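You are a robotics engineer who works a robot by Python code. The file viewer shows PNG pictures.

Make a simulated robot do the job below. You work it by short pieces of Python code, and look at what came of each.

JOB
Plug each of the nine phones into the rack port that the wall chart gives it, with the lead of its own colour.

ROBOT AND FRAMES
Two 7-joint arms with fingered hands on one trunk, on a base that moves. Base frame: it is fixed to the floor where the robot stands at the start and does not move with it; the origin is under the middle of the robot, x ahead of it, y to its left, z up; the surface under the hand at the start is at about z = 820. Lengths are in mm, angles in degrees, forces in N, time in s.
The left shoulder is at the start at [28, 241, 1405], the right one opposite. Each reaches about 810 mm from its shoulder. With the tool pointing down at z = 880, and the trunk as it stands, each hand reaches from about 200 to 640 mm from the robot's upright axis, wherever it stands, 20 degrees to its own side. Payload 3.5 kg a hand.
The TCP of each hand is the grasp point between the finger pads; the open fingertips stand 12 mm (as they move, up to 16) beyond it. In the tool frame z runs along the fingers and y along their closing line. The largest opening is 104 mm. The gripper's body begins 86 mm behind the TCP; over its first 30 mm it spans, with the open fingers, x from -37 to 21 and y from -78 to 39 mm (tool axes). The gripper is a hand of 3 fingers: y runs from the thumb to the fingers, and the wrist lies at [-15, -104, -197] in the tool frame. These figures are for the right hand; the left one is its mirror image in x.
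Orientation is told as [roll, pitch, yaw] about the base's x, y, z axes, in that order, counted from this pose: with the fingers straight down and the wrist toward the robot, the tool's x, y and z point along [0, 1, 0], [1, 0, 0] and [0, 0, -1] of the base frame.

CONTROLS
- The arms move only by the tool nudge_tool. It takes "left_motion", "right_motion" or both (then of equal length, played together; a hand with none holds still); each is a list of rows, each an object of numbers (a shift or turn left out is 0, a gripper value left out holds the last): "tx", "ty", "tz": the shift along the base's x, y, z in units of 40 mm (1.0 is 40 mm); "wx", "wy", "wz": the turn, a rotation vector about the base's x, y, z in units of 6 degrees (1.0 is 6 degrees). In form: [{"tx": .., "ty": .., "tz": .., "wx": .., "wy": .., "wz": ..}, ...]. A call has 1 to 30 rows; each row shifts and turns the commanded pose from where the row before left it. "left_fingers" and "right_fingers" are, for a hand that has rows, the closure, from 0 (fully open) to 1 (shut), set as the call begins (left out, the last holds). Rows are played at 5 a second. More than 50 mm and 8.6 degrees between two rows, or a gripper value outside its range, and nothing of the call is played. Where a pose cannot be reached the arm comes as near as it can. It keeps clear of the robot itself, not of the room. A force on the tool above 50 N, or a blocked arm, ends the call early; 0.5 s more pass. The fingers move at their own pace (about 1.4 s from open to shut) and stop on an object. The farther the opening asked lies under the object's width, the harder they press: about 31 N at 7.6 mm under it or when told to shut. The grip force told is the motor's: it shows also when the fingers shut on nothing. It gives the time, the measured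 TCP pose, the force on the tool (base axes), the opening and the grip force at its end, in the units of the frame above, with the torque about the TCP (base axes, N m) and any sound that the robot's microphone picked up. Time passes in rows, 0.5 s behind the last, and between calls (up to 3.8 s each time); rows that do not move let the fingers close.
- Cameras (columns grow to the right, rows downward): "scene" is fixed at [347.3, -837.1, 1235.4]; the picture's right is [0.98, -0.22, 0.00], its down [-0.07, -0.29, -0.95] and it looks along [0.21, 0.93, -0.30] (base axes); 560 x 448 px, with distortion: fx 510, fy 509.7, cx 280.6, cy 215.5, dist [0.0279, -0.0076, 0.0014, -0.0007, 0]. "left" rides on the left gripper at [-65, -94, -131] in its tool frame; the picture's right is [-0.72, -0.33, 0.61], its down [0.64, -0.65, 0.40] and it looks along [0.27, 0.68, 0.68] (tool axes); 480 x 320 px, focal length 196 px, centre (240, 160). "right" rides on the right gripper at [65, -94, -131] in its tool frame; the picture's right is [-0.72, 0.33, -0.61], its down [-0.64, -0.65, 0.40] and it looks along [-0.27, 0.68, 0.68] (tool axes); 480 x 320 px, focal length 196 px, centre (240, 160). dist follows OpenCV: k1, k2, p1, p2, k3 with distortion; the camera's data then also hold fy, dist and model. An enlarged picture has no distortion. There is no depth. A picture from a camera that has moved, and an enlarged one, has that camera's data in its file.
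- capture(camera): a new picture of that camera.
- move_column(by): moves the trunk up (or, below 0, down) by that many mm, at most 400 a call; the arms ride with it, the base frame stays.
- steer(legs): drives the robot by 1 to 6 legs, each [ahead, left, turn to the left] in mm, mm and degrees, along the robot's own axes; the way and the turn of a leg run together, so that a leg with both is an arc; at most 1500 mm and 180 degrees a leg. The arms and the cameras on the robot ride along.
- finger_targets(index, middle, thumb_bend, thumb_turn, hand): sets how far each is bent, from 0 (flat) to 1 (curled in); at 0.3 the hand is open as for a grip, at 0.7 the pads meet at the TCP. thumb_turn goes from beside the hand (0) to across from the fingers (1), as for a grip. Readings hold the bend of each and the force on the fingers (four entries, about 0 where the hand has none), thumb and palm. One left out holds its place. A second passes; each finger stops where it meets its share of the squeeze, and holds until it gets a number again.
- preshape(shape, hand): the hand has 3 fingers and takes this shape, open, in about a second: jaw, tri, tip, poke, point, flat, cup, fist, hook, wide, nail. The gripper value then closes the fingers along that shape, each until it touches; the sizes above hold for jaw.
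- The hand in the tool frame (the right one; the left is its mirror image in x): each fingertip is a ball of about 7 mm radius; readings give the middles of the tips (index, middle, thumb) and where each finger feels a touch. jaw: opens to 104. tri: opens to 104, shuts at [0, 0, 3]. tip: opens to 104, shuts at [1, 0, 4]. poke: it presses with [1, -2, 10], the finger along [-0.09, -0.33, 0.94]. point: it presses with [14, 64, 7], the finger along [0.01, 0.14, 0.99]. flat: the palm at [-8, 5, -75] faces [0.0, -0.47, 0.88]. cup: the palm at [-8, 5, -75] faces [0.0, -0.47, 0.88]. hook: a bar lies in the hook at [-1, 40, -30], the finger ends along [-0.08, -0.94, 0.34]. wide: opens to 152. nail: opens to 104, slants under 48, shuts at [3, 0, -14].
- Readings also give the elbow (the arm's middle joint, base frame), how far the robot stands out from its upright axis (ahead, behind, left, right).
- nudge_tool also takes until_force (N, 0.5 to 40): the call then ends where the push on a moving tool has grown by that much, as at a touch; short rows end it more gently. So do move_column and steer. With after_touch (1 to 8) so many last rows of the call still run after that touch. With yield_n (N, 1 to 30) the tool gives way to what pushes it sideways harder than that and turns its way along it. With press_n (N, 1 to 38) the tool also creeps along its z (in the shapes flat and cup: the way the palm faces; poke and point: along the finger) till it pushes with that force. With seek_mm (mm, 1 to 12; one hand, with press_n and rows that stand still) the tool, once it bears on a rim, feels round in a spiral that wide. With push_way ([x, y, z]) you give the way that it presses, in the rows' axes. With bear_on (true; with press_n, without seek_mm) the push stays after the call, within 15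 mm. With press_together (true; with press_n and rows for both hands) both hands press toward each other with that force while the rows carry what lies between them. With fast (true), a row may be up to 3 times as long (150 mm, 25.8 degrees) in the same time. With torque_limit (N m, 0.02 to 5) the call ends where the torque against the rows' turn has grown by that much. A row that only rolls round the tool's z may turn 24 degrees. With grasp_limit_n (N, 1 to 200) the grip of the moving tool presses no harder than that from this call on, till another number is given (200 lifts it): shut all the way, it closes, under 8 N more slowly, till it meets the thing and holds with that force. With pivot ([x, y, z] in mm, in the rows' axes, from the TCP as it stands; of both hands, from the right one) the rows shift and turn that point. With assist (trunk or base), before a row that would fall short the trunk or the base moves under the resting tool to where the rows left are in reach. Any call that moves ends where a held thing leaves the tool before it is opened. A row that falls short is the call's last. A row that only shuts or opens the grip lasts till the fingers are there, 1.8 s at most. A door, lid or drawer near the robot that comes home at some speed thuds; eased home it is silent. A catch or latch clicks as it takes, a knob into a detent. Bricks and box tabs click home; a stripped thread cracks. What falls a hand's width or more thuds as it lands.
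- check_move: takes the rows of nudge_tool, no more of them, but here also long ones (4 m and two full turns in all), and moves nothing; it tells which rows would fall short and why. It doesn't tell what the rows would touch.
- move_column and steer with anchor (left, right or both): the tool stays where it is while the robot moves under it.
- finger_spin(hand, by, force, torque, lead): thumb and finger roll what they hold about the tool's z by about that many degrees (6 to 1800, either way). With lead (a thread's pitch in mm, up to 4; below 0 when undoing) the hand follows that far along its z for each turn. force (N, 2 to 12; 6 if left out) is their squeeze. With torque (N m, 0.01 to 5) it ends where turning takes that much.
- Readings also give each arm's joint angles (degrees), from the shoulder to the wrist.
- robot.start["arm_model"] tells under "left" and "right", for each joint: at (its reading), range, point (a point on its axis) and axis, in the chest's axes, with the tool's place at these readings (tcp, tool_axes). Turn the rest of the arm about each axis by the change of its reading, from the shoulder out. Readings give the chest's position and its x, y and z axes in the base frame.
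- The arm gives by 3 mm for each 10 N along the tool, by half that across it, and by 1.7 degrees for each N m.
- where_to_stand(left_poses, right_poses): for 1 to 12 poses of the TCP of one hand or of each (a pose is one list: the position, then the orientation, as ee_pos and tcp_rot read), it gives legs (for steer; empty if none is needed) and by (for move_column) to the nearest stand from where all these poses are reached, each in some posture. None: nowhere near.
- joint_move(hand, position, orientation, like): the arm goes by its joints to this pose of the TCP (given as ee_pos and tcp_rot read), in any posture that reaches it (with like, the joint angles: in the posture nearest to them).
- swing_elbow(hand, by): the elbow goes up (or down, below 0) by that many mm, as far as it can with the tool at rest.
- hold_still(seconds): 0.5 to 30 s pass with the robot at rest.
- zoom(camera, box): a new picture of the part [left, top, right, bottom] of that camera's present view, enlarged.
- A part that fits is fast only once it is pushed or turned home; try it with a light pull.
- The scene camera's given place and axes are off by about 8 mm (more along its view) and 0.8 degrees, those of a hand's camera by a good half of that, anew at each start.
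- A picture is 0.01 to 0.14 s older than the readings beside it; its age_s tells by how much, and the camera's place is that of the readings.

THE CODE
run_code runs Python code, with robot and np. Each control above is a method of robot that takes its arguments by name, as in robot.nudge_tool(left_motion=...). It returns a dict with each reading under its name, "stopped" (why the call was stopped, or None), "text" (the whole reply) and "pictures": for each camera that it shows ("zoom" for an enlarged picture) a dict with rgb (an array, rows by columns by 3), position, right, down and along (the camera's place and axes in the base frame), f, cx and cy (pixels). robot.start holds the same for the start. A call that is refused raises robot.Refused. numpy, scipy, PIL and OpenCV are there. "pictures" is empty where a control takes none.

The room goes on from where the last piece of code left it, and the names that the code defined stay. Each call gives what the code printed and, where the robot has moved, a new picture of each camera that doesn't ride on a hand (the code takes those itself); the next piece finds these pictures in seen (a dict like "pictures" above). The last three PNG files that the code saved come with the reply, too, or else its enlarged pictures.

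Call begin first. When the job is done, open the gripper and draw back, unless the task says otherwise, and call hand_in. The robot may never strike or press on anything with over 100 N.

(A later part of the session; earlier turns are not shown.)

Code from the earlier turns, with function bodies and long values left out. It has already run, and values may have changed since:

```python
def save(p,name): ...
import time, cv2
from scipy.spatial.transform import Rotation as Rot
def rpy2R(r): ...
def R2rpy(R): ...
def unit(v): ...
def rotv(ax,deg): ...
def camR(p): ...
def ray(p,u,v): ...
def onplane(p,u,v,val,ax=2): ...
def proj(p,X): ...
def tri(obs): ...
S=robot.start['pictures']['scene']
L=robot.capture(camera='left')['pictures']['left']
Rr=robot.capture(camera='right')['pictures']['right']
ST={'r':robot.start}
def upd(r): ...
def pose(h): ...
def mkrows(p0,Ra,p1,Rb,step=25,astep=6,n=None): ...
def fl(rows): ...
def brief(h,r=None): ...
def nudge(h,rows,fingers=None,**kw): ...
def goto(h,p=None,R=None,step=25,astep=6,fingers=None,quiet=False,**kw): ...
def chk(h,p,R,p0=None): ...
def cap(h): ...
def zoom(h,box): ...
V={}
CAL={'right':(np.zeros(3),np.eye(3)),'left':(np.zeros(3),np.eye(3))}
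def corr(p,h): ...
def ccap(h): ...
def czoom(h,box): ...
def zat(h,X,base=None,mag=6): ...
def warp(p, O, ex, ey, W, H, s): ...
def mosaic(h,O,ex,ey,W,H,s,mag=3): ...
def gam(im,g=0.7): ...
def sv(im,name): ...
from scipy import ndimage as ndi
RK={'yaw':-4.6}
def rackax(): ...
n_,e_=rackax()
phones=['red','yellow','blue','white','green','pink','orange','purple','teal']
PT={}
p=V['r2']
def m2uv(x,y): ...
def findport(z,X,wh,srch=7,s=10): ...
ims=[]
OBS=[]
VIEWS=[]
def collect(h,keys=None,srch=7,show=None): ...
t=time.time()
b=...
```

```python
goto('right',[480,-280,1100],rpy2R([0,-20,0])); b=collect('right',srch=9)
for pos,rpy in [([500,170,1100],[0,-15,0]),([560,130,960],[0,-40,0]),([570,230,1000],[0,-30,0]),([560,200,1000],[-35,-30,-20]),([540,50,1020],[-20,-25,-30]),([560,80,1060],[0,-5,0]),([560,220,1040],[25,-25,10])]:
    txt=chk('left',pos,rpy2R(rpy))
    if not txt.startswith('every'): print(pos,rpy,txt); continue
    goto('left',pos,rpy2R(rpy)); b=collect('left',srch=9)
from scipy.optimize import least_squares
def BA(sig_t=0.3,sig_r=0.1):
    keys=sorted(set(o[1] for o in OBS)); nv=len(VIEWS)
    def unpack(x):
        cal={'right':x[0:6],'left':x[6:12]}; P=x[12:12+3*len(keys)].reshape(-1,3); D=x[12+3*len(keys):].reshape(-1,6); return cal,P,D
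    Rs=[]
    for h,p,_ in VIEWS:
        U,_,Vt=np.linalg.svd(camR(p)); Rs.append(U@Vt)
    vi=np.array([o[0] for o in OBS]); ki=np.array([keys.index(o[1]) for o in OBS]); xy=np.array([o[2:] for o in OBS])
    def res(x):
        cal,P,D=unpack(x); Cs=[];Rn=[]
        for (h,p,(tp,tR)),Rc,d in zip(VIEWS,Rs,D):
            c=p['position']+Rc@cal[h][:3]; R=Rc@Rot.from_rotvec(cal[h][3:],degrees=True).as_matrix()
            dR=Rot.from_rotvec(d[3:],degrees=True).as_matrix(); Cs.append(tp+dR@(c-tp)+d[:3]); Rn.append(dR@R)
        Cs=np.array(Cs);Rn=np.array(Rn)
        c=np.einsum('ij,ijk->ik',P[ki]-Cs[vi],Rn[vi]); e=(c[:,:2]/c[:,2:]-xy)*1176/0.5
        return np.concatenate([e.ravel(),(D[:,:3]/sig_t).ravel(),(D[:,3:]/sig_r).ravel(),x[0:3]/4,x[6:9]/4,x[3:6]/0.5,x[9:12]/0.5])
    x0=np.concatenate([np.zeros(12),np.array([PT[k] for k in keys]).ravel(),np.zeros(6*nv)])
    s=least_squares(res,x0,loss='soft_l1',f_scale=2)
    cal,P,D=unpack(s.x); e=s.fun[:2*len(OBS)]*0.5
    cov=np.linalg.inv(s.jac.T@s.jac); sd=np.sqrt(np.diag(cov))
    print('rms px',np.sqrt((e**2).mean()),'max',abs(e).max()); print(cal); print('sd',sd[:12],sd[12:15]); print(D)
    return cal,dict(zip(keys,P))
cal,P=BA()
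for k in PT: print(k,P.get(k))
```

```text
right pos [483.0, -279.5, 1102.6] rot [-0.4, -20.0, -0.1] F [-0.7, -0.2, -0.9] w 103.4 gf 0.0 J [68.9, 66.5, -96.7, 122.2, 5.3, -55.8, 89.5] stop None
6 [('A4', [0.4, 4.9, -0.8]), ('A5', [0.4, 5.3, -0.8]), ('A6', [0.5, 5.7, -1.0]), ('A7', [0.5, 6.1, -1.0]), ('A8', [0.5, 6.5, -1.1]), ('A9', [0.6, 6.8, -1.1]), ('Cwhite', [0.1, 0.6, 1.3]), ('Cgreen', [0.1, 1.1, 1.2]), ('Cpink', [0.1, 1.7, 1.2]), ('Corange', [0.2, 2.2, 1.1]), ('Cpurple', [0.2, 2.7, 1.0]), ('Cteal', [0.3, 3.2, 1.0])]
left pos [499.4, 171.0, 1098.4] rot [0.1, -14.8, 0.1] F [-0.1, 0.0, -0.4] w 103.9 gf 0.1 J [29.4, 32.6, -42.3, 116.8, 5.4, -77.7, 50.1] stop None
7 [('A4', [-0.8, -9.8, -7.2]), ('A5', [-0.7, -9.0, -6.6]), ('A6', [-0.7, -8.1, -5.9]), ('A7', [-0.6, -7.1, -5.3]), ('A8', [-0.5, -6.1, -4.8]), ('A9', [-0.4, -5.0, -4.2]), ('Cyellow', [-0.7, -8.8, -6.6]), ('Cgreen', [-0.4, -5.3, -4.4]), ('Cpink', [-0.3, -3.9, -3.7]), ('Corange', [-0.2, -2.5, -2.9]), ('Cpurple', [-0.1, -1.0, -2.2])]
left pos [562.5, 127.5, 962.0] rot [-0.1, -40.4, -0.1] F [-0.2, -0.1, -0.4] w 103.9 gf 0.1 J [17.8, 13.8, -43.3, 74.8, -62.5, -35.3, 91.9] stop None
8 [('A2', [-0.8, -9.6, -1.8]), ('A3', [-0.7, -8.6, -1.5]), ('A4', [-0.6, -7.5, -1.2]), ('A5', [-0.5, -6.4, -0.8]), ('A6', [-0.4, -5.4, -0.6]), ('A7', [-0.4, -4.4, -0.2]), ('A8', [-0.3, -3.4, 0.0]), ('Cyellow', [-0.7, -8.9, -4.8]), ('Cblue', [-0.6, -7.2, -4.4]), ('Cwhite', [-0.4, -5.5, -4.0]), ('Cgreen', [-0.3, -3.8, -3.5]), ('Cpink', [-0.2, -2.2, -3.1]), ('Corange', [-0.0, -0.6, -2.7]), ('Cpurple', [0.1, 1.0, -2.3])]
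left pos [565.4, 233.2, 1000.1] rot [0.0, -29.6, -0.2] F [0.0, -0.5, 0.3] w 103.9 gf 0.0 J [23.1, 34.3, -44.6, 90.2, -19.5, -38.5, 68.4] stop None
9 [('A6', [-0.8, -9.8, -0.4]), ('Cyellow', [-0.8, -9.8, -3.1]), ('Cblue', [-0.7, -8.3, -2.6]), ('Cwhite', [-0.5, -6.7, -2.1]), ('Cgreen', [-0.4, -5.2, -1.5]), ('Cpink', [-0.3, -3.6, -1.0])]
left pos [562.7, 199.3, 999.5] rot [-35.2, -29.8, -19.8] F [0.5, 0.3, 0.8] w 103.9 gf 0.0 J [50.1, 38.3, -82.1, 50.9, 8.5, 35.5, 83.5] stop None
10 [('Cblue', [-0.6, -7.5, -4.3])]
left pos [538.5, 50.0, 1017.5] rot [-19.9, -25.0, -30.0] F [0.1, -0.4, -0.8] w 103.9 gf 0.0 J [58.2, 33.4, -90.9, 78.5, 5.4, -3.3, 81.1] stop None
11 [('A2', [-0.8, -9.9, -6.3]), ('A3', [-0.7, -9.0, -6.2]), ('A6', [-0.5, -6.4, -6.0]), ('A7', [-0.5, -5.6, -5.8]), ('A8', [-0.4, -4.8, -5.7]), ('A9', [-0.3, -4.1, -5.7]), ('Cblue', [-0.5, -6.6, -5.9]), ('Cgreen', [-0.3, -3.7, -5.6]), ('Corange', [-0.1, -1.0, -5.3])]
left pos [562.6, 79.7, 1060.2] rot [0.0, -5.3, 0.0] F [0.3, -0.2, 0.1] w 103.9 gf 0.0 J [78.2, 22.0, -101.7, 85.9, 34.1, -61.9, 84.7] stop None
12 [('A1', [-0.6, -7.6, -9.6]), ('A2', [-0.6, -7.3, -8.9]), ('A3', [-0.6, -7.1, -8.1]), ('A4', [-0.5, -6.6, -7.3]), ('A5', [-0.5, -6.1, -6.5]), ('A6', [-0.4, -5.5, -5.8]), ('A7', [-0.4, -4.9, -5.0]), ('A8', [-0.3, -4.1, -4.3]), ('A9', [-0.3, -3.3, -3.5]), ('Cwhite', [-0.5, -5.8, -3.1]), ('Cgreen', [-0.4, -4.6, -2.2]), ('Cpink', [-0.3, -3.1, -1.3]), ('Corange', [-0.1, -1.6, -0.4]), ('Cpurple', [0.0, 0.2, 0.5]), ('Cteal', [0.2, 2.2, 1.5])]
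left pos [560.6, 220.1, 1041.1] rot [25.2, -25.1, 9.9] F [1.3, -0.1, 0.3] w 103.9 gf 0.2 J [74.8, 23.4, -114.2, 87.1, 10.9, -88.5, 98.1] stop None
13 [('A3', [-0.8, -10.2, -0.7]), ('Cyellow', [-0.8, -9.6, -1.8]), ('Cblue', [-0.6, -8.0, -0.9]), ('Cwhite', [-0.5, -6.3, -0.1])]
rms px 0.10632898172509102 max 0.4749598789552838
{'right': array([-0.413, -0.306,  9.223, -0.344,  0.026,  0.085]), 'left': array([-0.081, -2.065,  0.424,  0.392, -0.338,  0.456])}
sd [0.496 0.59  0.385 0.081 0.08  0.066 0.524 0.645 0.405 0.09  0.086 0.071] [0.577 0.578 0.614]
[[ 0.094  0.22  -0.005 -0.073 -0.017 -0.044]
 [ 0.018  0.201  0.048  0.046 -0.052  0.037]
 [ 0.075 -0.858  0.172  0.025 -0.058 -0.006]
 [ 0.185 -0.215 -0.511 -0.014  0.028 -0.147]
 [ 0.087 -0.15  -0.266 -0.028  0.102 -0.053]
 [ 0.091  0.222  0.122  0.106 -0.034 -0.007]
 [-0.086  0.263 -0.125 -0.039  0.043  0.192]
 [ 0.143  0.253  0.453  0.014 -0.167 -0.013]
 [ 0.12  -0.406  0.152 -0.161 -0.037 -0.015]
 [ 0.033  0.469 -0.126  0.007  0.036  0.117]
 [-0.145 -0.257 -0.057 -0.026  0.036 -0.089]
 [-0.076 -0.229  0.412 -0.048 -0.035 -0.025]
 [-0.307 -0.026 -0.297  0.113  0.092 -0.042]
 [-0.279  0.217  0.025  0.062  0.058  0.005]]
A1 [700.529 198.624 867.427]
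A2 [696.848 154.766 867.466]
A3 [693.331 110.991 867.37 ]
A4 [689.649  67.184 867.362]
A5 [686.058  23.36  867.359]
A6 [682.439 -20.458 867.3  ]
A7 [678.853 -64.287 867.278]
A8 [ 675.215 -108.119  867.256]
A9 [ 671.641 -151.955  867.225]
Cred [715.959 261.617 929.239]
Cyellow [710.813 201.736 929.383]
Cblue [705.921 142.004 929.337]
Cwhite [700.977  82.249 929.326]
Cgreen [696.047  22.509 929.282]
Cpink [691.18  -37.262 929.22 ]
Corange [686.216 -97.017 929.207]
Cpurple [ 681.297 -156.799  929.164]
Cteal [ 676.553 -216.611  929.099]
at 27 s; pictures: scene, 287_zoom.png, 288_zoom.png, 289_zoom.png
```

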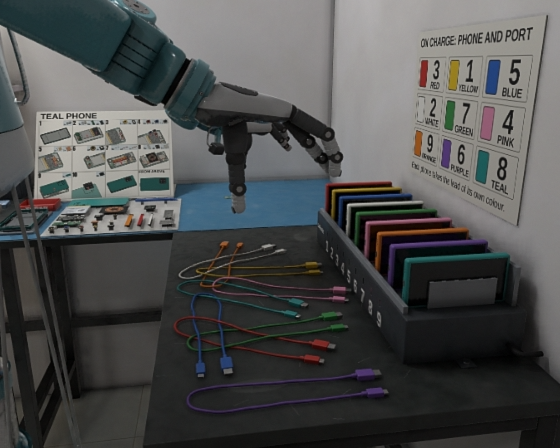

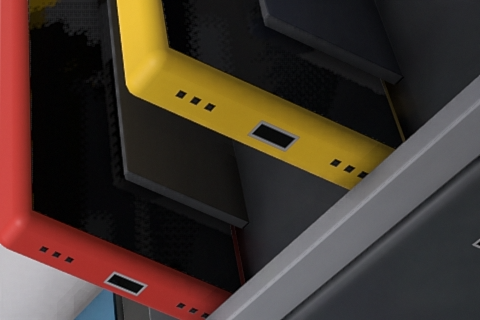

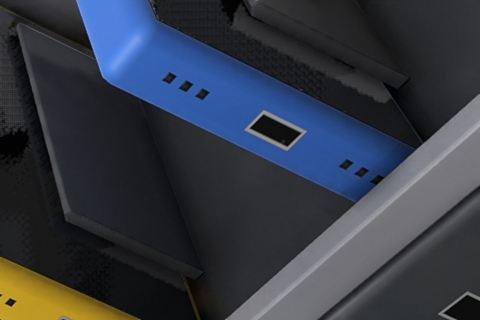

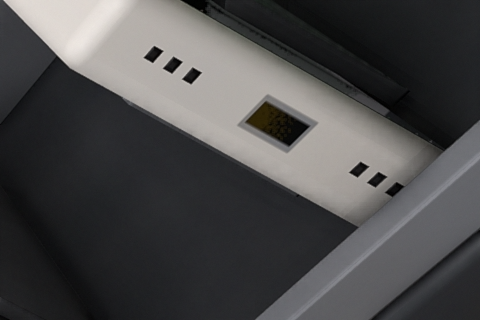

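```python
for h in cal: CAL[h]=(cal[h][:3].copy(),Rot.from_rotvec(cal[h][3:],degrees=True).as_matrix())
PT.update(P); RK['yaw']=-np.degrees(np.arctan2(PT['A1'][0]-PT['A9'][0],PT['A1'][1]-PT['A9'][1])); n_,e_=rackax(); print(RK)
import pickle; pickle.dump((CAL,PT,RK),open('cal.pkl','wb'))
goto('left',[500,260,1150],rpy2R([0,-10,0]))
print(chk('right',[470,-120,1080],rpy2R([0,10,0])))
goto('right',[470,-120,1080],rpy2R([0,5,0]))
b=ccap('right'); save(b,'a.png')
def tablemap(h,cx=520,cy=-20,W=760,H=420,s=1.8,mag=3,z=823,grid=50):
    im=gam(mosaic(h,[cx,cy,z],[0,-1,0],[-1,0,0],W,H,s,mag))
    if grid:
        for y in range(int(np.ceil((cy-W/2)/grid))*grid,int(cy+W/2),grid):
            u=int((cy+W/2-y)*s); cv2.line(im,(u,0),(u,8),(255,255,0),1); cv2.putText(im,str(y),(u-12,20),0,0.4,(255,255,0))
        for x in range(int(np.ceil((cx-H/2)/grid))*grid,int(cx+H/2),grid):
            v=int((cx+H/2-x)*s); cv2.line(im,(0,v),(8,v),(255,255,0),1); cv2.putText(im,str(x),(10,v+4),0,0.4,(255,255,0))
    return im
sv(tablemap('right'),'b.png')
sv(tablemap('left'),'c.png')
```

```text
{'yaw': np.float64(-4.7105420139642895)}
left pos [499.8, 262.8, 1152.0] rot [-0.2, -9.8, -0.2] F [0.1, 0.0, 0.5] w 103.9 gf 0.1 J [93.4, 61.1, -108.4, 118.6, 35.2, -56.6, 78.9] stop None
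every row is in reach
right fingertips at the last pose, as now bent (base frame): [[525.0, -116.0, 1066.0], [526.0, -133.0, 1064.0], [410.0, -122.0, 1086.0]]
right pos [471.4, -118.4, 1078.4] rot [0.5, 4.8, 0.2] F [-0.4, 0.5, -0.5] w 103.4 gf 0.1 J [76.8, 35.3, -95.0, 107.7, 42.3, -73.6, 81.3] stop None
at 31 s; pictures: scene, a.png, b.png, c.png
```

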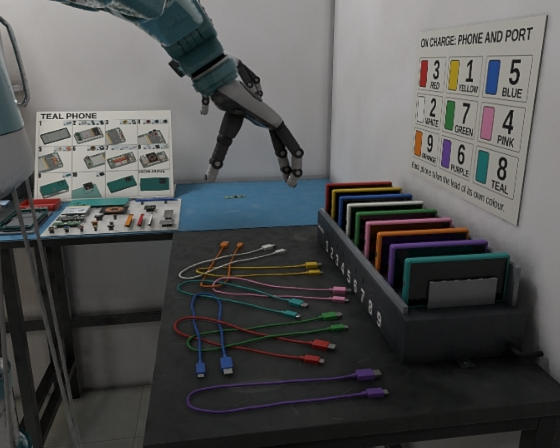

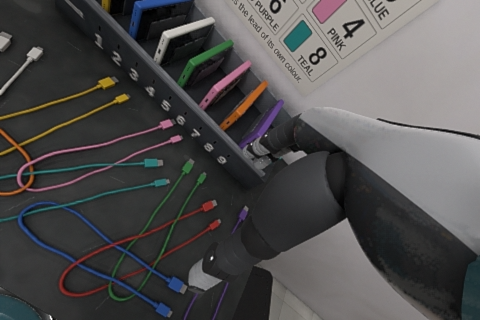

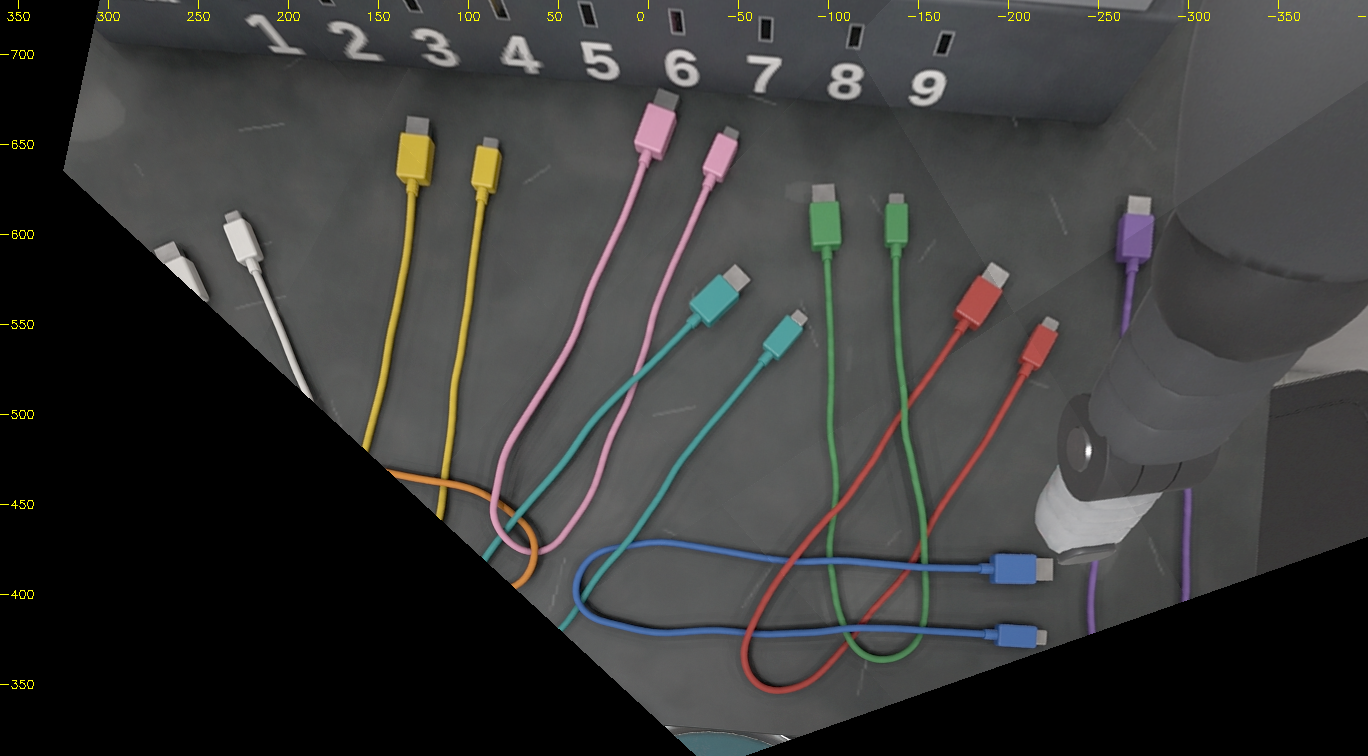

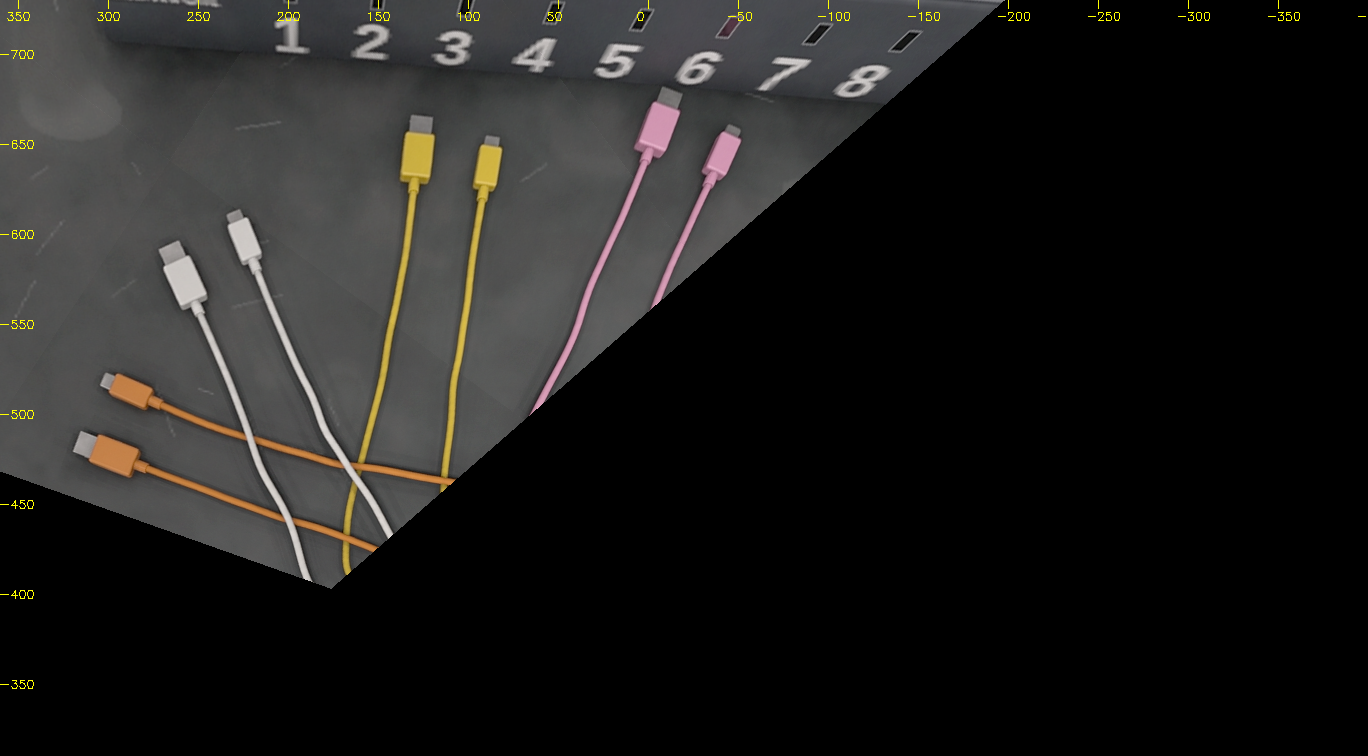

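```python
def szoom(X,w=110):
    u,v=proj(S,X); l=min(max(u-w/2,0),560-w); t=min(max(v-w*0.4,0),448-w*0.8); return zoom('scene',[l,t,l+w,t+w*0.8])
ims=[];ims2=[]
for sh,c in [('tip',0.0),('tip',0.8),('nail',0.5),('nail',0.8),('jaw',0.8),('tri',0.8)]:
    upd(robot.preshape(shape=sh,hand='right'))
    r=nudge('right',[{}]*6,c)
    print(sh,c,r['right_grip_width'],r['right_bend'],r['right_fingertips'])
    ims.append(gam(szoom(pose('right')[0]+[0,0,40],130)['rgb'],0.6)); ims2.append(gam(zat('right',pose('right')[0],mag=2.5)['rgb'],0.6))
sv(np.vstack([np.hstack(ims[:3]),np.hstack(ims[3:])]),'a.png')
sv(np.vstack([np.hstack(ims2[:3]),np.hstack(ims2[3:])]),'b.png')
upd(robot.preshape(shape='tip',hand='right'))
ims=[gam(zat('right',X)['rgb']) for X in ([560,-60,823],[440,-110,823],[390,-130,823],[430,40,823])]
sv(np.vstack([np.hstack(ims[:2]),np.hstack(ims[2:])]),'c.png')
```

```text
tip 0.0 103.9 [0.3, 0.93, 0.3, 0.97] [[-0.3, 58.2, 2.0], [-8.0, -3.9, -47.1], [-0.1, -59.8, 1.8]]
tip 0.8 19.8 [0.62, 0.93, 0.62, 1.0] [[-0.5, 16.5, 4.0], [-8.0, -3.9, -47.1], [-0.7, -17.9, 3.7]]
nail 0.5 50.9 [0.57, 0.93, 0.38, 1.0] [[-0.2, 32.3, -10.9], [-8.0, -3.9, -47.1], [0.0, -33.6, -12.1]]
nail 0.8 20.8 [0.72, 0.93, 0.5, 1.0] [[2.5, 17.3, -13.6], [-8.0, -3.9, -47.1], [1.6, -18.1, -15.7]]
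jaw 0.8 21.4 [0.63, 0.62, 0.62, 1.0] [[6.8, 17.1, 4.7], [-11.2, 17.6, 3.9], [0.0, -19.0, 2.8]]
tri 0.8 20.6 [0.62, 0.62, 0.62, 1.0] [[8.9, 16.4, 3.7], [-9.5, 18.3, 4.1], [-0.8, -18.0, 2.7]]
at 53 s; pictures: scene, a.png, b.png, c.png
```

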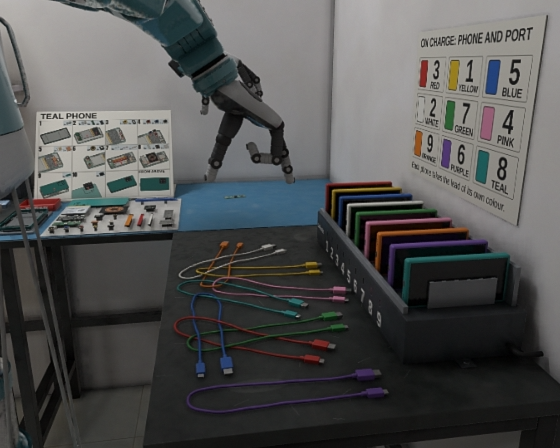

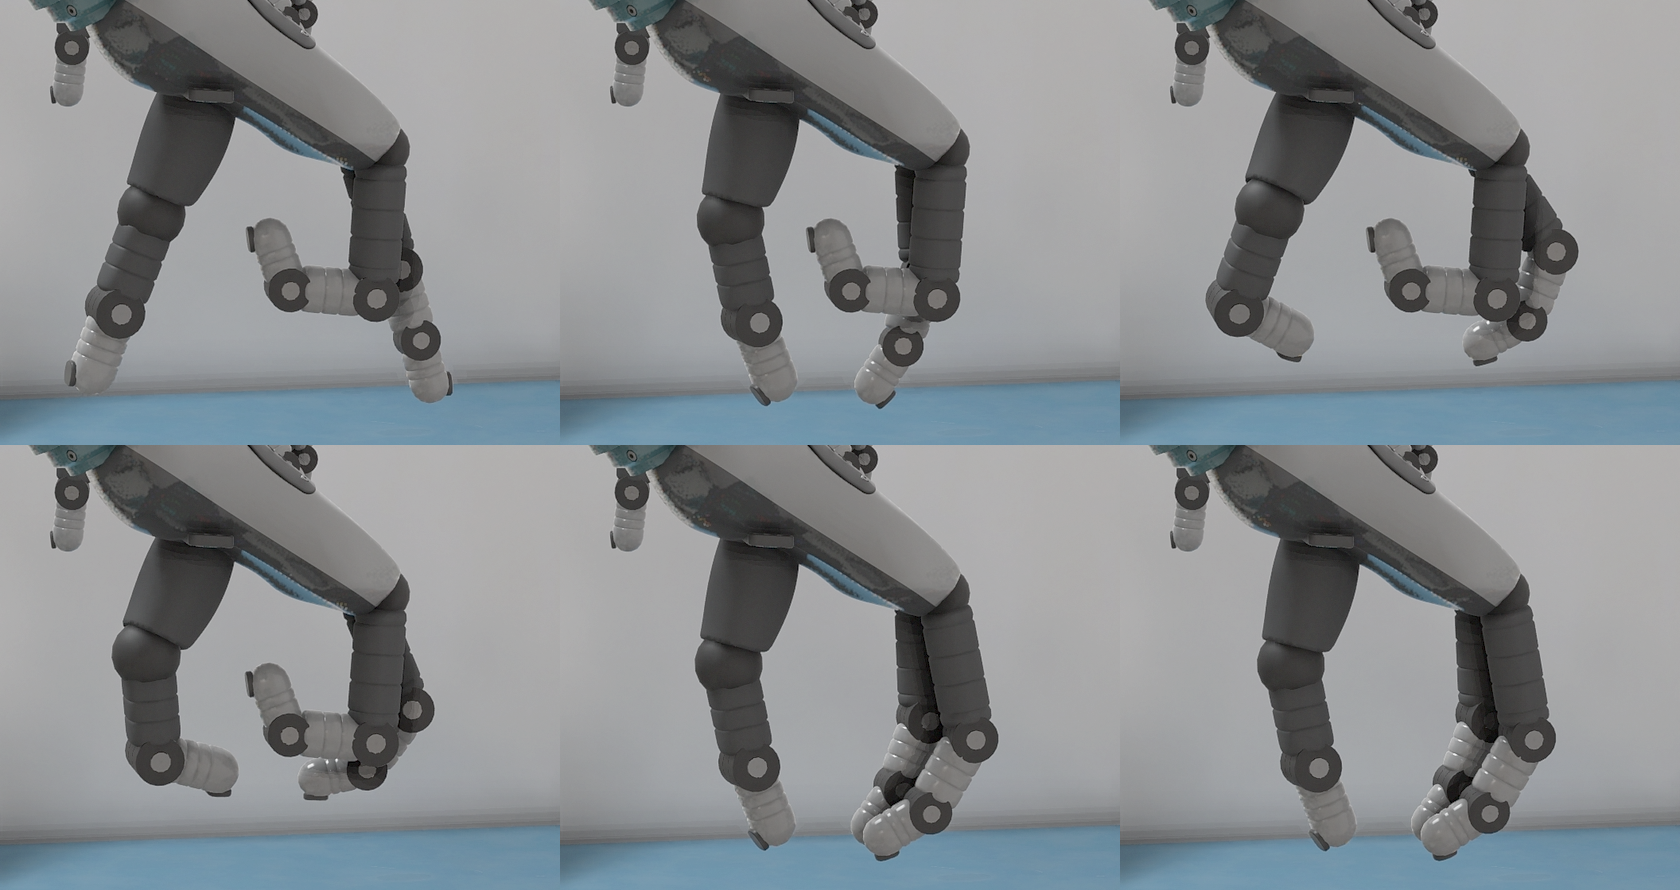

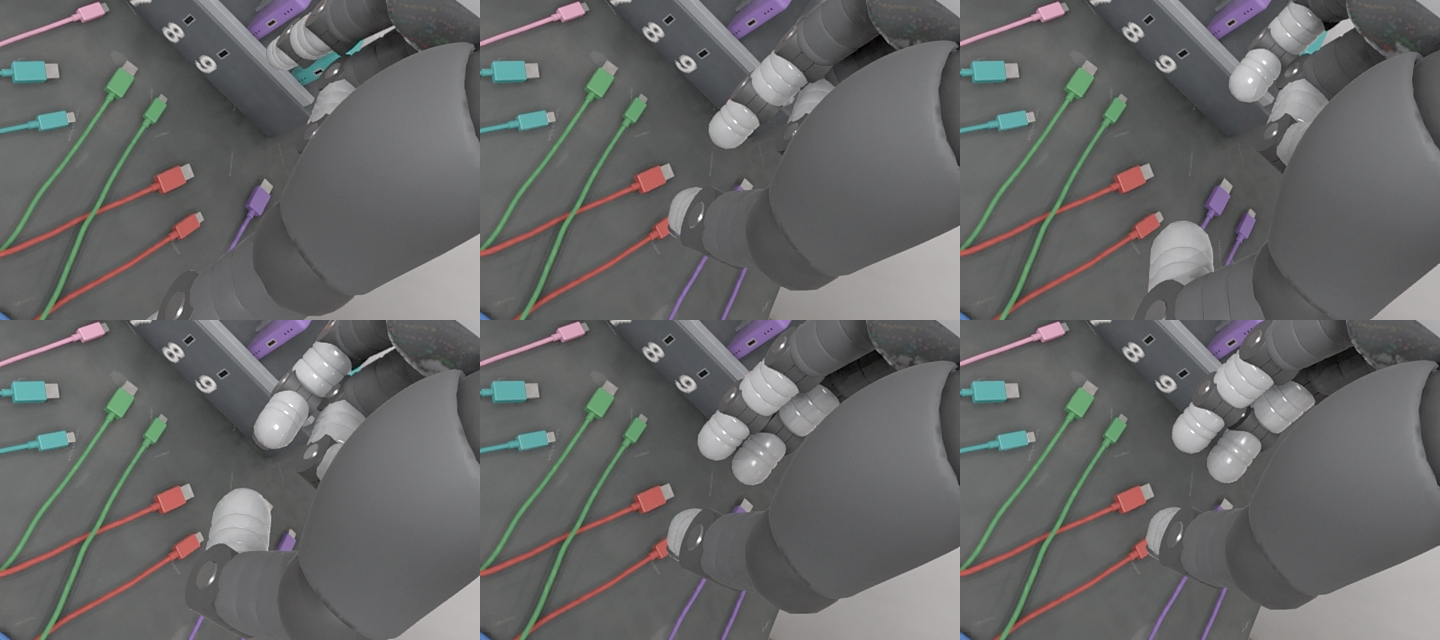

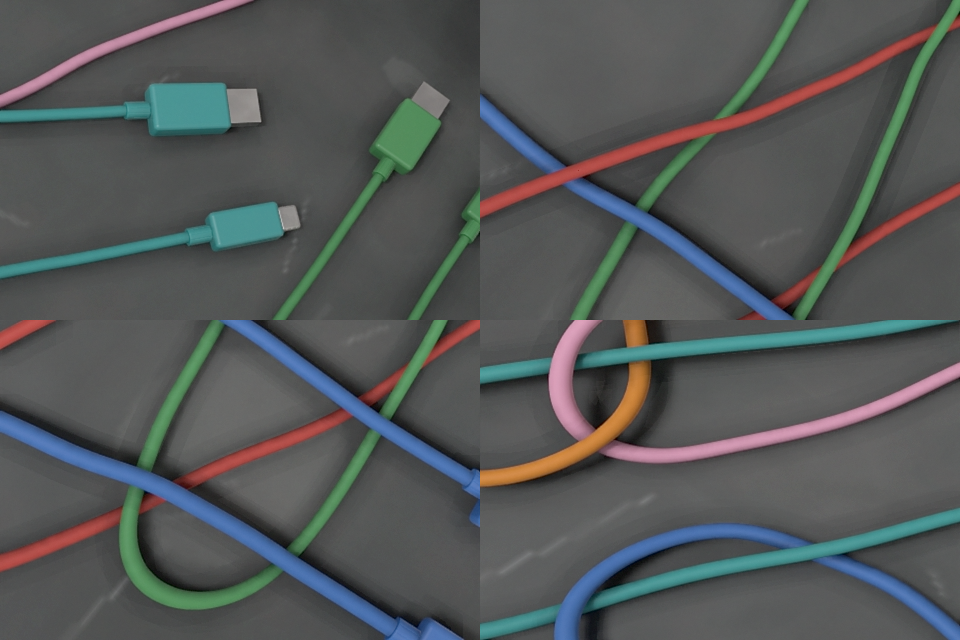

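```python
upd(robot.preshape(shape='tip',hand='left'))
goto('right',[430,-260,1100],rpy2R([0,0,0]))
print(chk('left',[400,170,1050],rpy2R([0,10,0])))
goto('left',[400,170,1050],rpy2R([0,10,0]))
sv(tablemap('left',cx=450,cy=130,W=420,H=300,s=3.2,mag=4),'a.png')
sv(tablemap('right',cx=450,cy=-170,W=420,H=300,s=3.2,mag=4),'b.png')
print(ST['r']['text'])
```

```text
right pos [426.0, -261.8, 1100.8] rot [0.0, -0.1, 0.2] F [0.2, -0.4, -1.1] w 99.1 gf 0.1 J [78.1, 65.9, -97.5, 126.3, 37.4, -63.6, 74.8] stop None
every row is in reach
left fingertips at the last pose, as now bent (base frame): [[455.0, 168.0, 1036.0], [403.0, 177.0, 1096.0], [339.0, 168.0, 1057.0]]
left pos [397.2, 167.8, 1048.8] rot [0.0, 10.1, -0.1] F [-0.6, 0.2, -0.1] w 103.9 gf 0.0 J [84.2, 44.5, -111.7, 120.5, 42.4, -68.1, 90.8] stop None
clock: 57.7
left_ee_pos: [397.2, 167.8, 1048.8]
left_tcp_rot: [0.0, 10.1, -0.1]
left_wrist_force: [-0.6, 0.2, -0.1]
left_torque: [0.02, -0.03, -0.02]
left_grip_width: 103.9
left_gripper_force: 0.0
left_shape: tip
left_bend: [0.3, 0.93, 0.3, 0.97]
left_finger forces: [0.0, 0.1, 0.0, 0.0, 0.0, 0.0]
left_fingertips: [[0.3, 57.4, 1.6], [8.8, -3.5, -47.6], [-0.3, -59.6, 1.7]]
left_joint angles: [84.2, 44.5, -111.7, 120.5, 42.4, -68.1, 90.8]
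left_elbow: [258.5, 431.9, 1367.2]
right_ee_pos: [427.3, -262.2, 1102.4]
right_tcp_rot: [0.0, 0.0, 0.1]
right_wrist_force: [0.6, 0.0, -0.5]
right_torque: [0.02, -0.02, -0.02]
right_grip_width: 99.1
right_gripper_force: 0.1
right_shape: tip
right_bend: [0.3, 0.93, 0.33, 0.97]
right_finger forces: [0.0, 0.0, 0.1, 0.0, 0.0, 0.0]
right_fingertips: [[-0.6, 58.9, 2.3], [-9.2, -3.8, -47.1], [-0.1, -59.9, 1.9]]
right_joint angles: [78.1, 65.8, -97.5, 126.0, 37.4, -63.5, 74.7]
right_elbow: [169.9, -504.4, 1365.4]
left joints allow a turn about the tool's z of: [50.0, -110.0]
trunk travel left (down, up): [-499.0, 255.0]
robot x, y, heading: [3.3, -3.9, 0.1]
stands out: [495.0, 240.0, 503.0, 569.0]
chest position: [8.2, 0.5, 1405.0]
chest axes: [[0.9997, 0.0, -0.0229], [0.0, 1.0, 0.0], [0.0229, 0.0, 0.9997]]
at 58 s; pictures: scene, a.png, b.png
```

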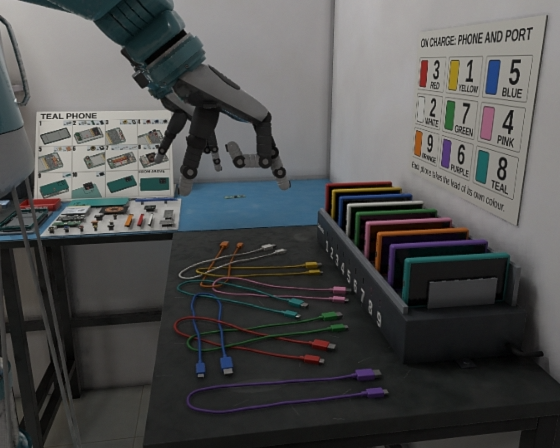

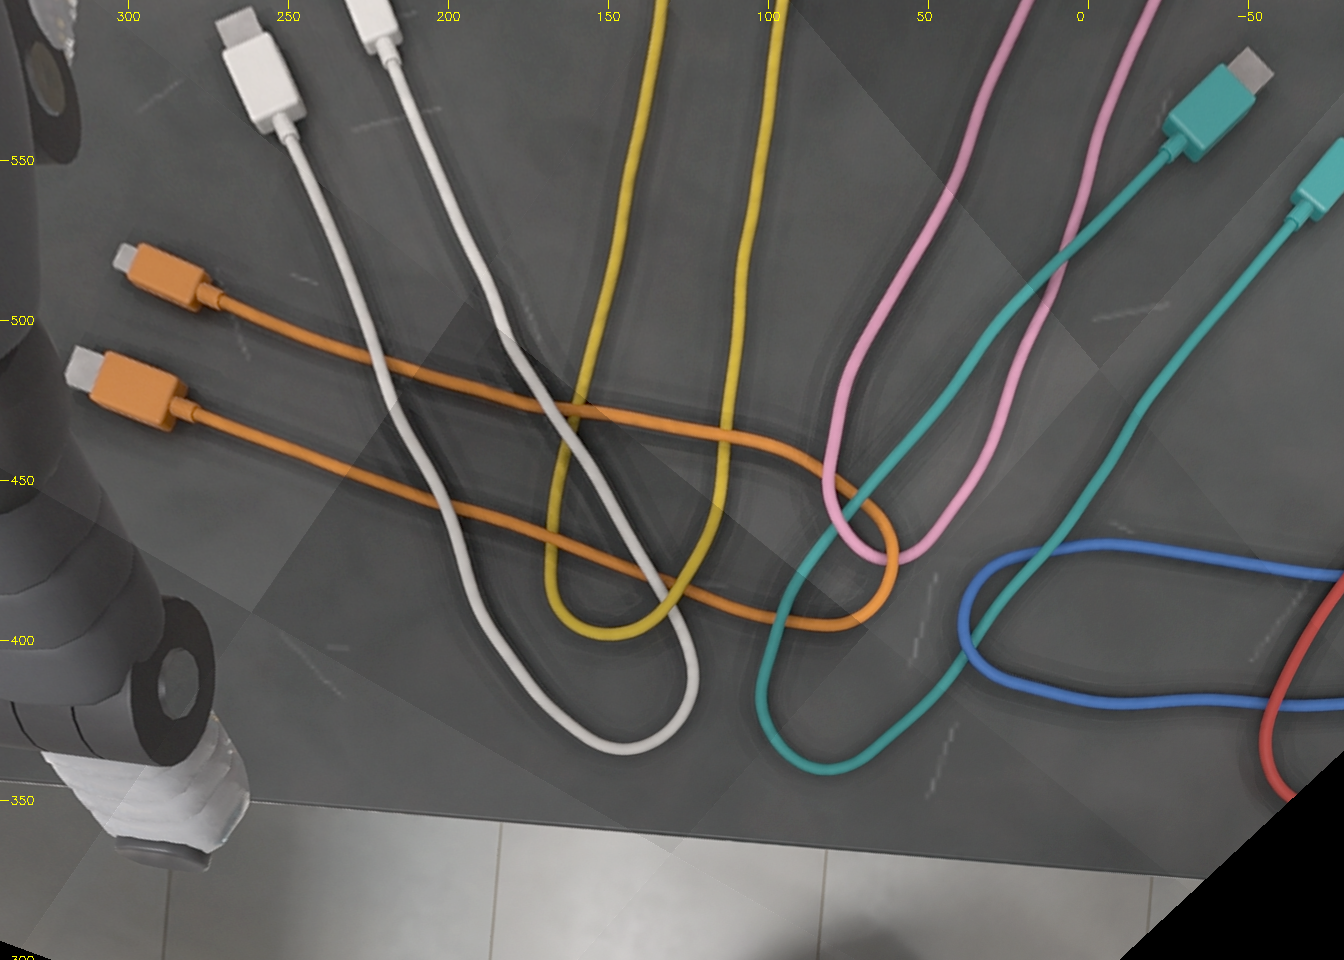

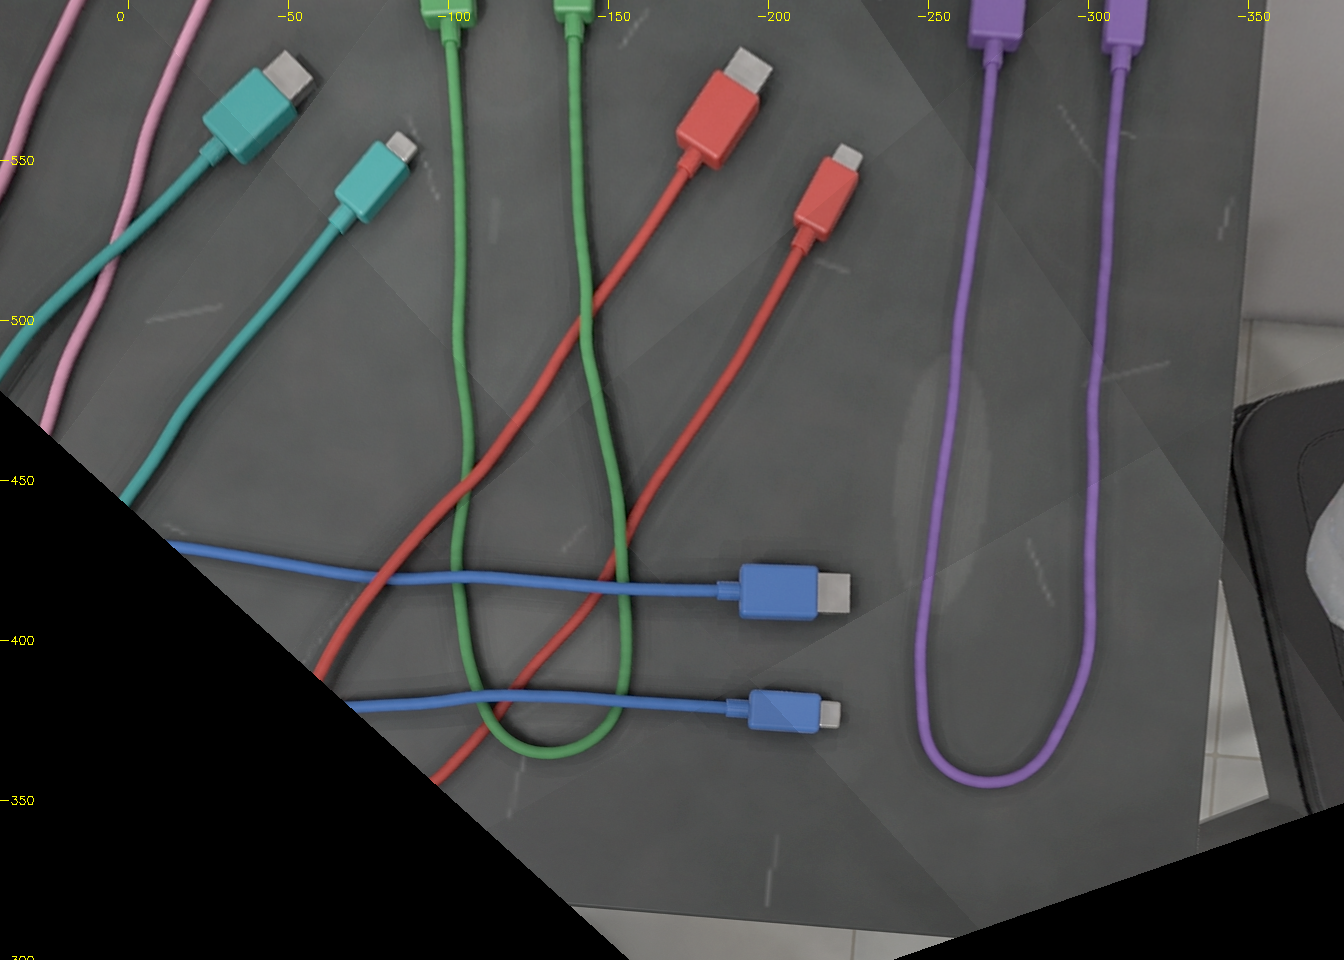

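```python
AM=robot.start['arm_model']
def chest():
    r=ST['r']; C=np.array(r['chest axes'],float).T; U,_,Vt=np.linalg.svd(C); return np.array(r['chest position'],float),U@Vt
def fk(h,q,ch=None):
    m=AM[h]; cp,cR=ch or chest(); R=np.eye(3); t=np.zeros(3); pts=[]; axs=[]
    for i in range(7):
        P=np.array(m['point'][i]); a=unit(m['axis'][i]); pts.append(cp+cR@(R@P+t)); axs.append(cR@R@a)
        Ri=Rot.from_rotvec(a*np.radians(q[i]-m['at'][i])).as_matrix(); t=R@(P-Ri@P)+t; R=R@Ri
    return cp+cR@(R@np.array(m['tcp'])+t),cR@R@np.array(m['tool_axes']).T,np.array(pts),np.array(axs)
for h in('left','right'):
    p,R,pts,_=fk(h,ST['r'][h+'_joint angles']); print(p,R2rpy(R),pose(h)[0],pts[3])
def ik(h,p,R,q0=None,ch=None,it=80):
    rg=np.array(AM[h]['range']); q=np.array(q0 if q0 is not None else ST['r'][h+'_joint angles'],float); ch=ch or chest()
    for k in range(it):
        pp,RR,pts,axs=fk(h,q,ch); e=np.concatenate([p-pp,200*Rot.from_matrix(R@RR.T).as_rotvec()])
        J=np.vstack([np.cross(axs,pp-pts).T,200*axs.T])
        mid=rg.mean(1); half=(rg[:,1]-rg[:,0])/2; g=-((q-mid)/half)**5*0.15*(k<it-10)
        Ji=J.T@np.linalg.inv(J@J.T+100*np.eye(6)); dq=Ji@e+(np.eye(7)-Ji@J)@g
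        dq*=min(1,0.25/max(abs(dq).max(),1e-9)); q=np.clip(q+np.degrees(dq),rg[:,0],rg[:,1])
    pp,RR,pts,axs=fk(h,q,ch)
    return q,np.linalg.norm(p-pp)+200*np.linalg.norm(Rot.from_matrix(R@RR.T).as_rotvec()),np.minimum(q-rg[:,0],rg[:,1]-q).min(),pts[3]
r=upd(robot.move_column(by=-150)); print(r['text'])
```

```text
[ 397.586  168.556 1048.96 ] [ 0.142 10.068  0.074] [ 397.2  167.8 1048.8] [ 258.892  433.327 1364.984]
[ 427.068 -261.518 1101.699] [-0.022  0.049  0.228] [ 427.3 -262.2 1102.4] [ 173.015 -503.457 1366.644]
clock: 60.1
left_ee_pos: [398.7, 168.7, 898.4]
left_tcp_rot: [-0.1, 10.0, -0.1]
left_wrist_force: [0.1, -0.8, -0.6]
left_torque: [0.02, 0.0, 0.01]
left_grip_width: 103.9
left_gripper_force: 0.0
left_shape: tip
left_bend: [0.3, 0.93, 0.3, 0.97]
left_finger forces: [0.0, 0.0, 0.0, 0.0, 0.1, 0.0]
left_fingertips: [[0.3, 57.4, 1.6], [8.8, -3.5, -47.6], [-0.3, -59.6, 1.7]]
left_joint angles: [49.7, 46.1, -68.7, 125.6, 31.9, -87.3, 71.0]
left_elbow: [220.2, 439.3, 1095.9]
right_ee_pos: [426.5, -262.6, 951.4]
right_tcp_rot: [0.0, 0.0, 0.1]
right_wrist_force: [0.1, -0.9, 0.2]
right_torque: [0.0, -0.01, -0.02]
right_grip_width: 99.1
right_gripper_force: 0.0
right_shape: tip
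right_bend: [0.3, 0.93, 0.33, 0.97]
right_finger forces: [0.1, 0.0, 0.0, 0.0, 0.0, 0.0]
right_fingertips: [[-0.6, 58.9, 2.3], [-9.2, -3.8, -47.1], [-0.1, -59.9, 1.9]]
right_joint angles: [45.4, 65.4, -57.2, 131.2, 34.2, -73.7, 63.6]
right_elbow: [159.2, -506.3, 1152.2]
trunk travel left (down, up): [-349.0, 405.0]
robot x, y, heading: [3.3, -3.9, 0.1]
stands out: [495.0, 240.0, 509.0, 575.0]
chest position: [32.4, -0.5, 1255.6]
chest axes: [[0.9958, 0.0, -0.0912], [0.0, 1.0, 0.0], [0.0912, 0.0, 0.9958]]
at 60 s; pictures: scene
```

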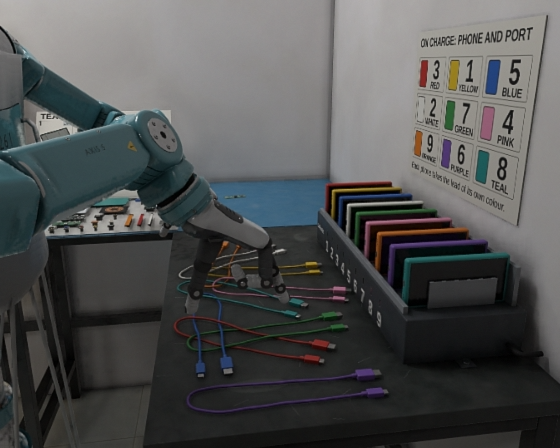

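```python
def both(pl,Rl,pr,Rr_,step=25,astep=6):
    a,Ra=pose('left'); b,Rb=pose('right')
    n=max(len(mkrows(a,Ra,pl,Rl,step,astep)),len(mkrows(b,Rb,pr,Rr_,step,astep)))
    r=upd(robot.nudge_tool(left_motion=fl(mkrows(a,Ra,pl,Rl,n=n)),right_motion=fl(mkrows(b,Rb,pr,Rr_,n=n)))); brief('left'); brief('right')
both([430,280,1060],rpy2R([0,-15,0]),[450,-262,1060],rpy2R([0,-15,0]))
UP=np.array([0,0,1.])
def graspR(h,a,t,th):
    # a: plug axis (to the tip), t: normal of the flat face on the hand's side
    th=np.radians(th); z=np.cos(th)*a-np.sin(th)*t; x=np.sin(th)*a+np.cos(th)*t
    if h=='left': x=-x
    return np.array([x,np.cross(z,x),z]).T
def dirv(yaw): return np.array([np.cos(np.radians(yaw)),np.sin(np.radians(yaw)),0])
def pickR(h,yaw,th): return graspR(h,dirv(yaw),UP,th)
def insR(h,th):
    n,e=rackax(); return graspR(h,n,e if h=='right' else -e,th)
rng=np.random.default_rng(0)
def bestik(h,p,R,ch=None,ns=5):
    rg=np.array(AM[h]['range']); out=[]
    for q0 in [None,[30,40,-40,90,0,0,0],[30,40,-40,90,60,30,-90],[30,40,-40,90,-60,-30,90],[30,40,-40,90,-90,30,0],[30,40,-40,90,90,-30,-30]][:ns+1]:
        q,e,m,el=ik(h,np.array(p,float),R,q0,ch,it=50)
        if e<3: out.append((round(m),np.round(q).astype(int).tolist(),np.round(el).astype(int).tolist()))
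    return sorted(out,reverse=True)
TH=38
for k in ['A1','A4','A9','Cred','Cgreen','Cteal']:
    for h in('right','left'):
        print(k,h,bestik(h,PT[k]-n_*13,insR(h,TH))[:2])
PL=dict(YA=(642,129,-4),PA=(657,-5,-20),GA=(605,-98,2),UC=(595,-311,-6),WA=(575,257,22),TA=(563,-38,-45),RA=(563,-184,-33),BA=(415,-203,-90),OA=(478,297,72))
for k,(x,y,yw) in PL.items():
    for h in('right','left'):
        print(k,h,bestik(h,[x,y,826],pickR(h,yw,TH))[:2])
```

```text
left pos [428.5, 272.8, 1049.8] rot [0.1, -13.6, 0.1] F [0.7, 0.0, 0.5] w 103.9 gf 0.0 J [52.4, 75.4, -53.7, 144.0, 32.9, -74.0, 69.7] stop None
right pos [453.1, -261.8, 1059.4] rot [-0.1, -14.7, 0.0] F [-0.1, -1.0, -0.4] w 99.1 gf 0.1 J [51.4, 68.8, -49.1, 140.4, 33.0, -77.9, 65.8] stop None
A1 right []
A1 left [(40, [65, 28, -91, 42, -32, 24, -81], [294, 358, 1113]), (40, [58, 27, -69, 42, -60, 29, -69], [281, 354, 1091])]
A4 right [(17, [62, -6, -86, 32, -144, 16, 34], [302, -179, 1093]), (17, [61, -6, -81, 32, -145, 17, 30], [300, -179, 1089])]
A4 left [(42, [66, 19, -94, 50, -74, 11, -34], [308, 311, 1108]), (40, [55, 17, -66, 50, -100, 22, -31], [285, 304, 1070])]
A9 right [(39, [46, 28, -58, 67, -125, 24, -7], [244, -363, 1053]), (38, [72, 31, -109, 67, 3, -7, -96], [300, -373, 1138])]
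A9 left []
Cred right []
Cred left [(41, [71, 36, -89, 43, -36, 33, -76], [292, 392, 1146]), (41, [64, 34, -69, 43, -59, 38, -68], [283, 388, 1125])]
Cgreen right [(31, [77, 8, -106, 58, 34, -21, -120], [338, -258, 1152]), (25, [85, 5, -122, 58, 27, -17, -96], [347, -244, 1183])]
Cgreen left [(40, [62, 17, -72, 60, -116, 27, -5], [305, 303, 1098]), (29, [84, 15, -118, 60, -109, 5, 27], [342, 295, 1181])]
Cteal right [(51, [50, 40, -58, 75, -113, 29, -11], [237, -417, 1089]), (38, [80, 43, -109, 75, -113, 6, 20], [281, -426, 1180])]
Cteal left []
YA right []
YA left [(17, [71, -6, -127, 41, -147, 73, 12], [316, 187, 1114]), (13, [41, -10, -35, 41, -51, -67, 158], [242, 169, 1028])]
PA right []
PA left []
GA right [(15, [71, -8, -127, 48, -146, 81, 17], [314, -176, 1115]), (10, [35, -13, -37, 48, -54, -75, 158], [218, -156, 1015])]
GA left []
UC right [(25, [23, 2, -14, 71, -52, -65, 142], [171, -247, 975]), (21, [22, -2, -7, 71, -57, -61, 139], [167, -226, 973])]
UC left []
WA right []
WA left [(22, [73, 7, -125, 57, -137, 91, 27], [327, 254, 1125]), (14, [30, -8, -18, 57, -60, -83, 158], [204, 190, 996])]
TA right []
TA left [(18, [25, -5, -46, 70, -42, -49, 131], [172, 195, 979]), (16, [23, -7, -42, 70, -44, -46, 127], [163, 185, 977])]
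RA right [(4, [62, -19, -119, 12, -134, 90, 15], [277, -121, 1089])]
RA left []
BA right []
BA left [(21, [27, -2, -65, 75, -10, -30, 98], [175, 203, 979]), (19, [24, -4, -61, 75, -9, -30, 92], [163, 196, 975])]
OA right []
OA left [(9, [64, -8, -115, 11, -114, 104, 30], [298, 172, 1089]), (9, [63, -8, -110, 11, -119, 105, 30], [298, 172, 1089])]
at 62 s; pictures: scene
```

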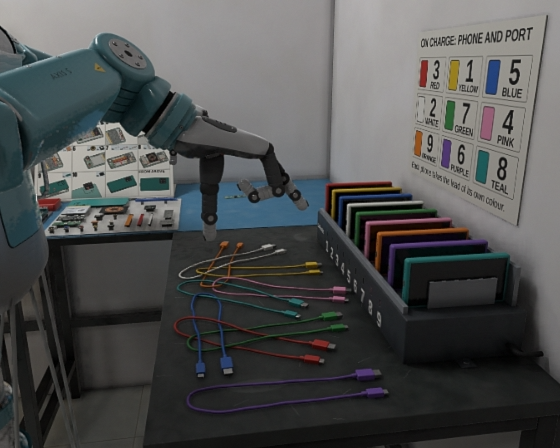

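```python
def camtoR(h,along,up=(0,0,1),roll=0):
    # tool orientation so that camera looks along 'along'
    p=ccap(h); _,R=pose(h); Rct=R.T@camR(p)
    a=unit(along); r=unit(np.cross(a,up)); d=np.cross(a,r); Rc=rotv(a,roll)@np.array([r,d,a]).T
    return Rc@Rct.T
Rl=rpy2R([0,-5,65]); Rr2=rpy2R([0,-5,-65])
print(chk('left',[330,430,1100],Rl)); print(chk('right',[330,-430,1100],Rr2))
both([330,430,1100],Rl,[330,-430,1100],Rr2)
a=ccap('left'); b=ccap('right')
sv(gam(cv2.resize(np.hstack([a['rgb'],b['rgb']]),None,fx=1.6,fy=1.6)),'a.png')
for uv in [(0,238),(178,231),(0,200),(176,184),(330,180)]: print(uv,onplane(S,*uv,820))
```

```text
left hand would fall short: row 1, 2, 3, 4, 5, 6, 7, 8, 9, 10 (row 1: joint 4 at its end (1 is at the shoulder); short by 17.0 mm and 6.0 degrees; the last pose is in reach with the trunk moved by -50.0 mm; with assist the robot looks for a place from which the rows are in reach)
left fingertips at the last pose, as now bent (base frame): [[356.0, 482.0, 1103.0], [320.0, 426.0, 1147.0], [306.0, 376.0, 1093.0]]
right hand would fall short: row 2, 3, 4, 5, 6, 7, 8, 9 (row 2: joint 4 at its end (1 is at the shoulder); short by 10.0 mm and 3.0 degrees; the last pose is in reach with the trunk moved by 50.0 mm; with assist the robot looks for a place from which the rows are in reach)
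right fingertips at the last pose, as now bent (base frame): [[352.0, -483.0, 1104.0], [316.0, -426.0, 1147.0], [302.0, -376.0, 1093.0]]
left pos [429.3, 274.6, 1048.6] rot [0.0, -13.4, 0.7] F [-0.5, 0.2, 0.1] w 103.9 gf 0.1 J [52.6, 75.3, -53.6, 143.8, 33.2, -74.7, 70.0] stop None
right pos [439.1, -279.7, 1063.2] rot [0.1, -14.0, -5.8] F [1.1, 0.0, -0.5] w 99.1 gf 0.0 J [51.1, 70.5, -47.9, 142.6, 33.2, -82.9, 70.6] stop None
(0, 238) [-49.589 437.328 820.   ]
(178, 231) [364.139 393.83  820.   ]
(0, 200) [-146.738  806.108  820.   ]
(176, 184) [374.2   896.045 820.   ]
(330, 180) [905.555 836.644 820.   ]
at 63 s; pictures: scene, a.png
```

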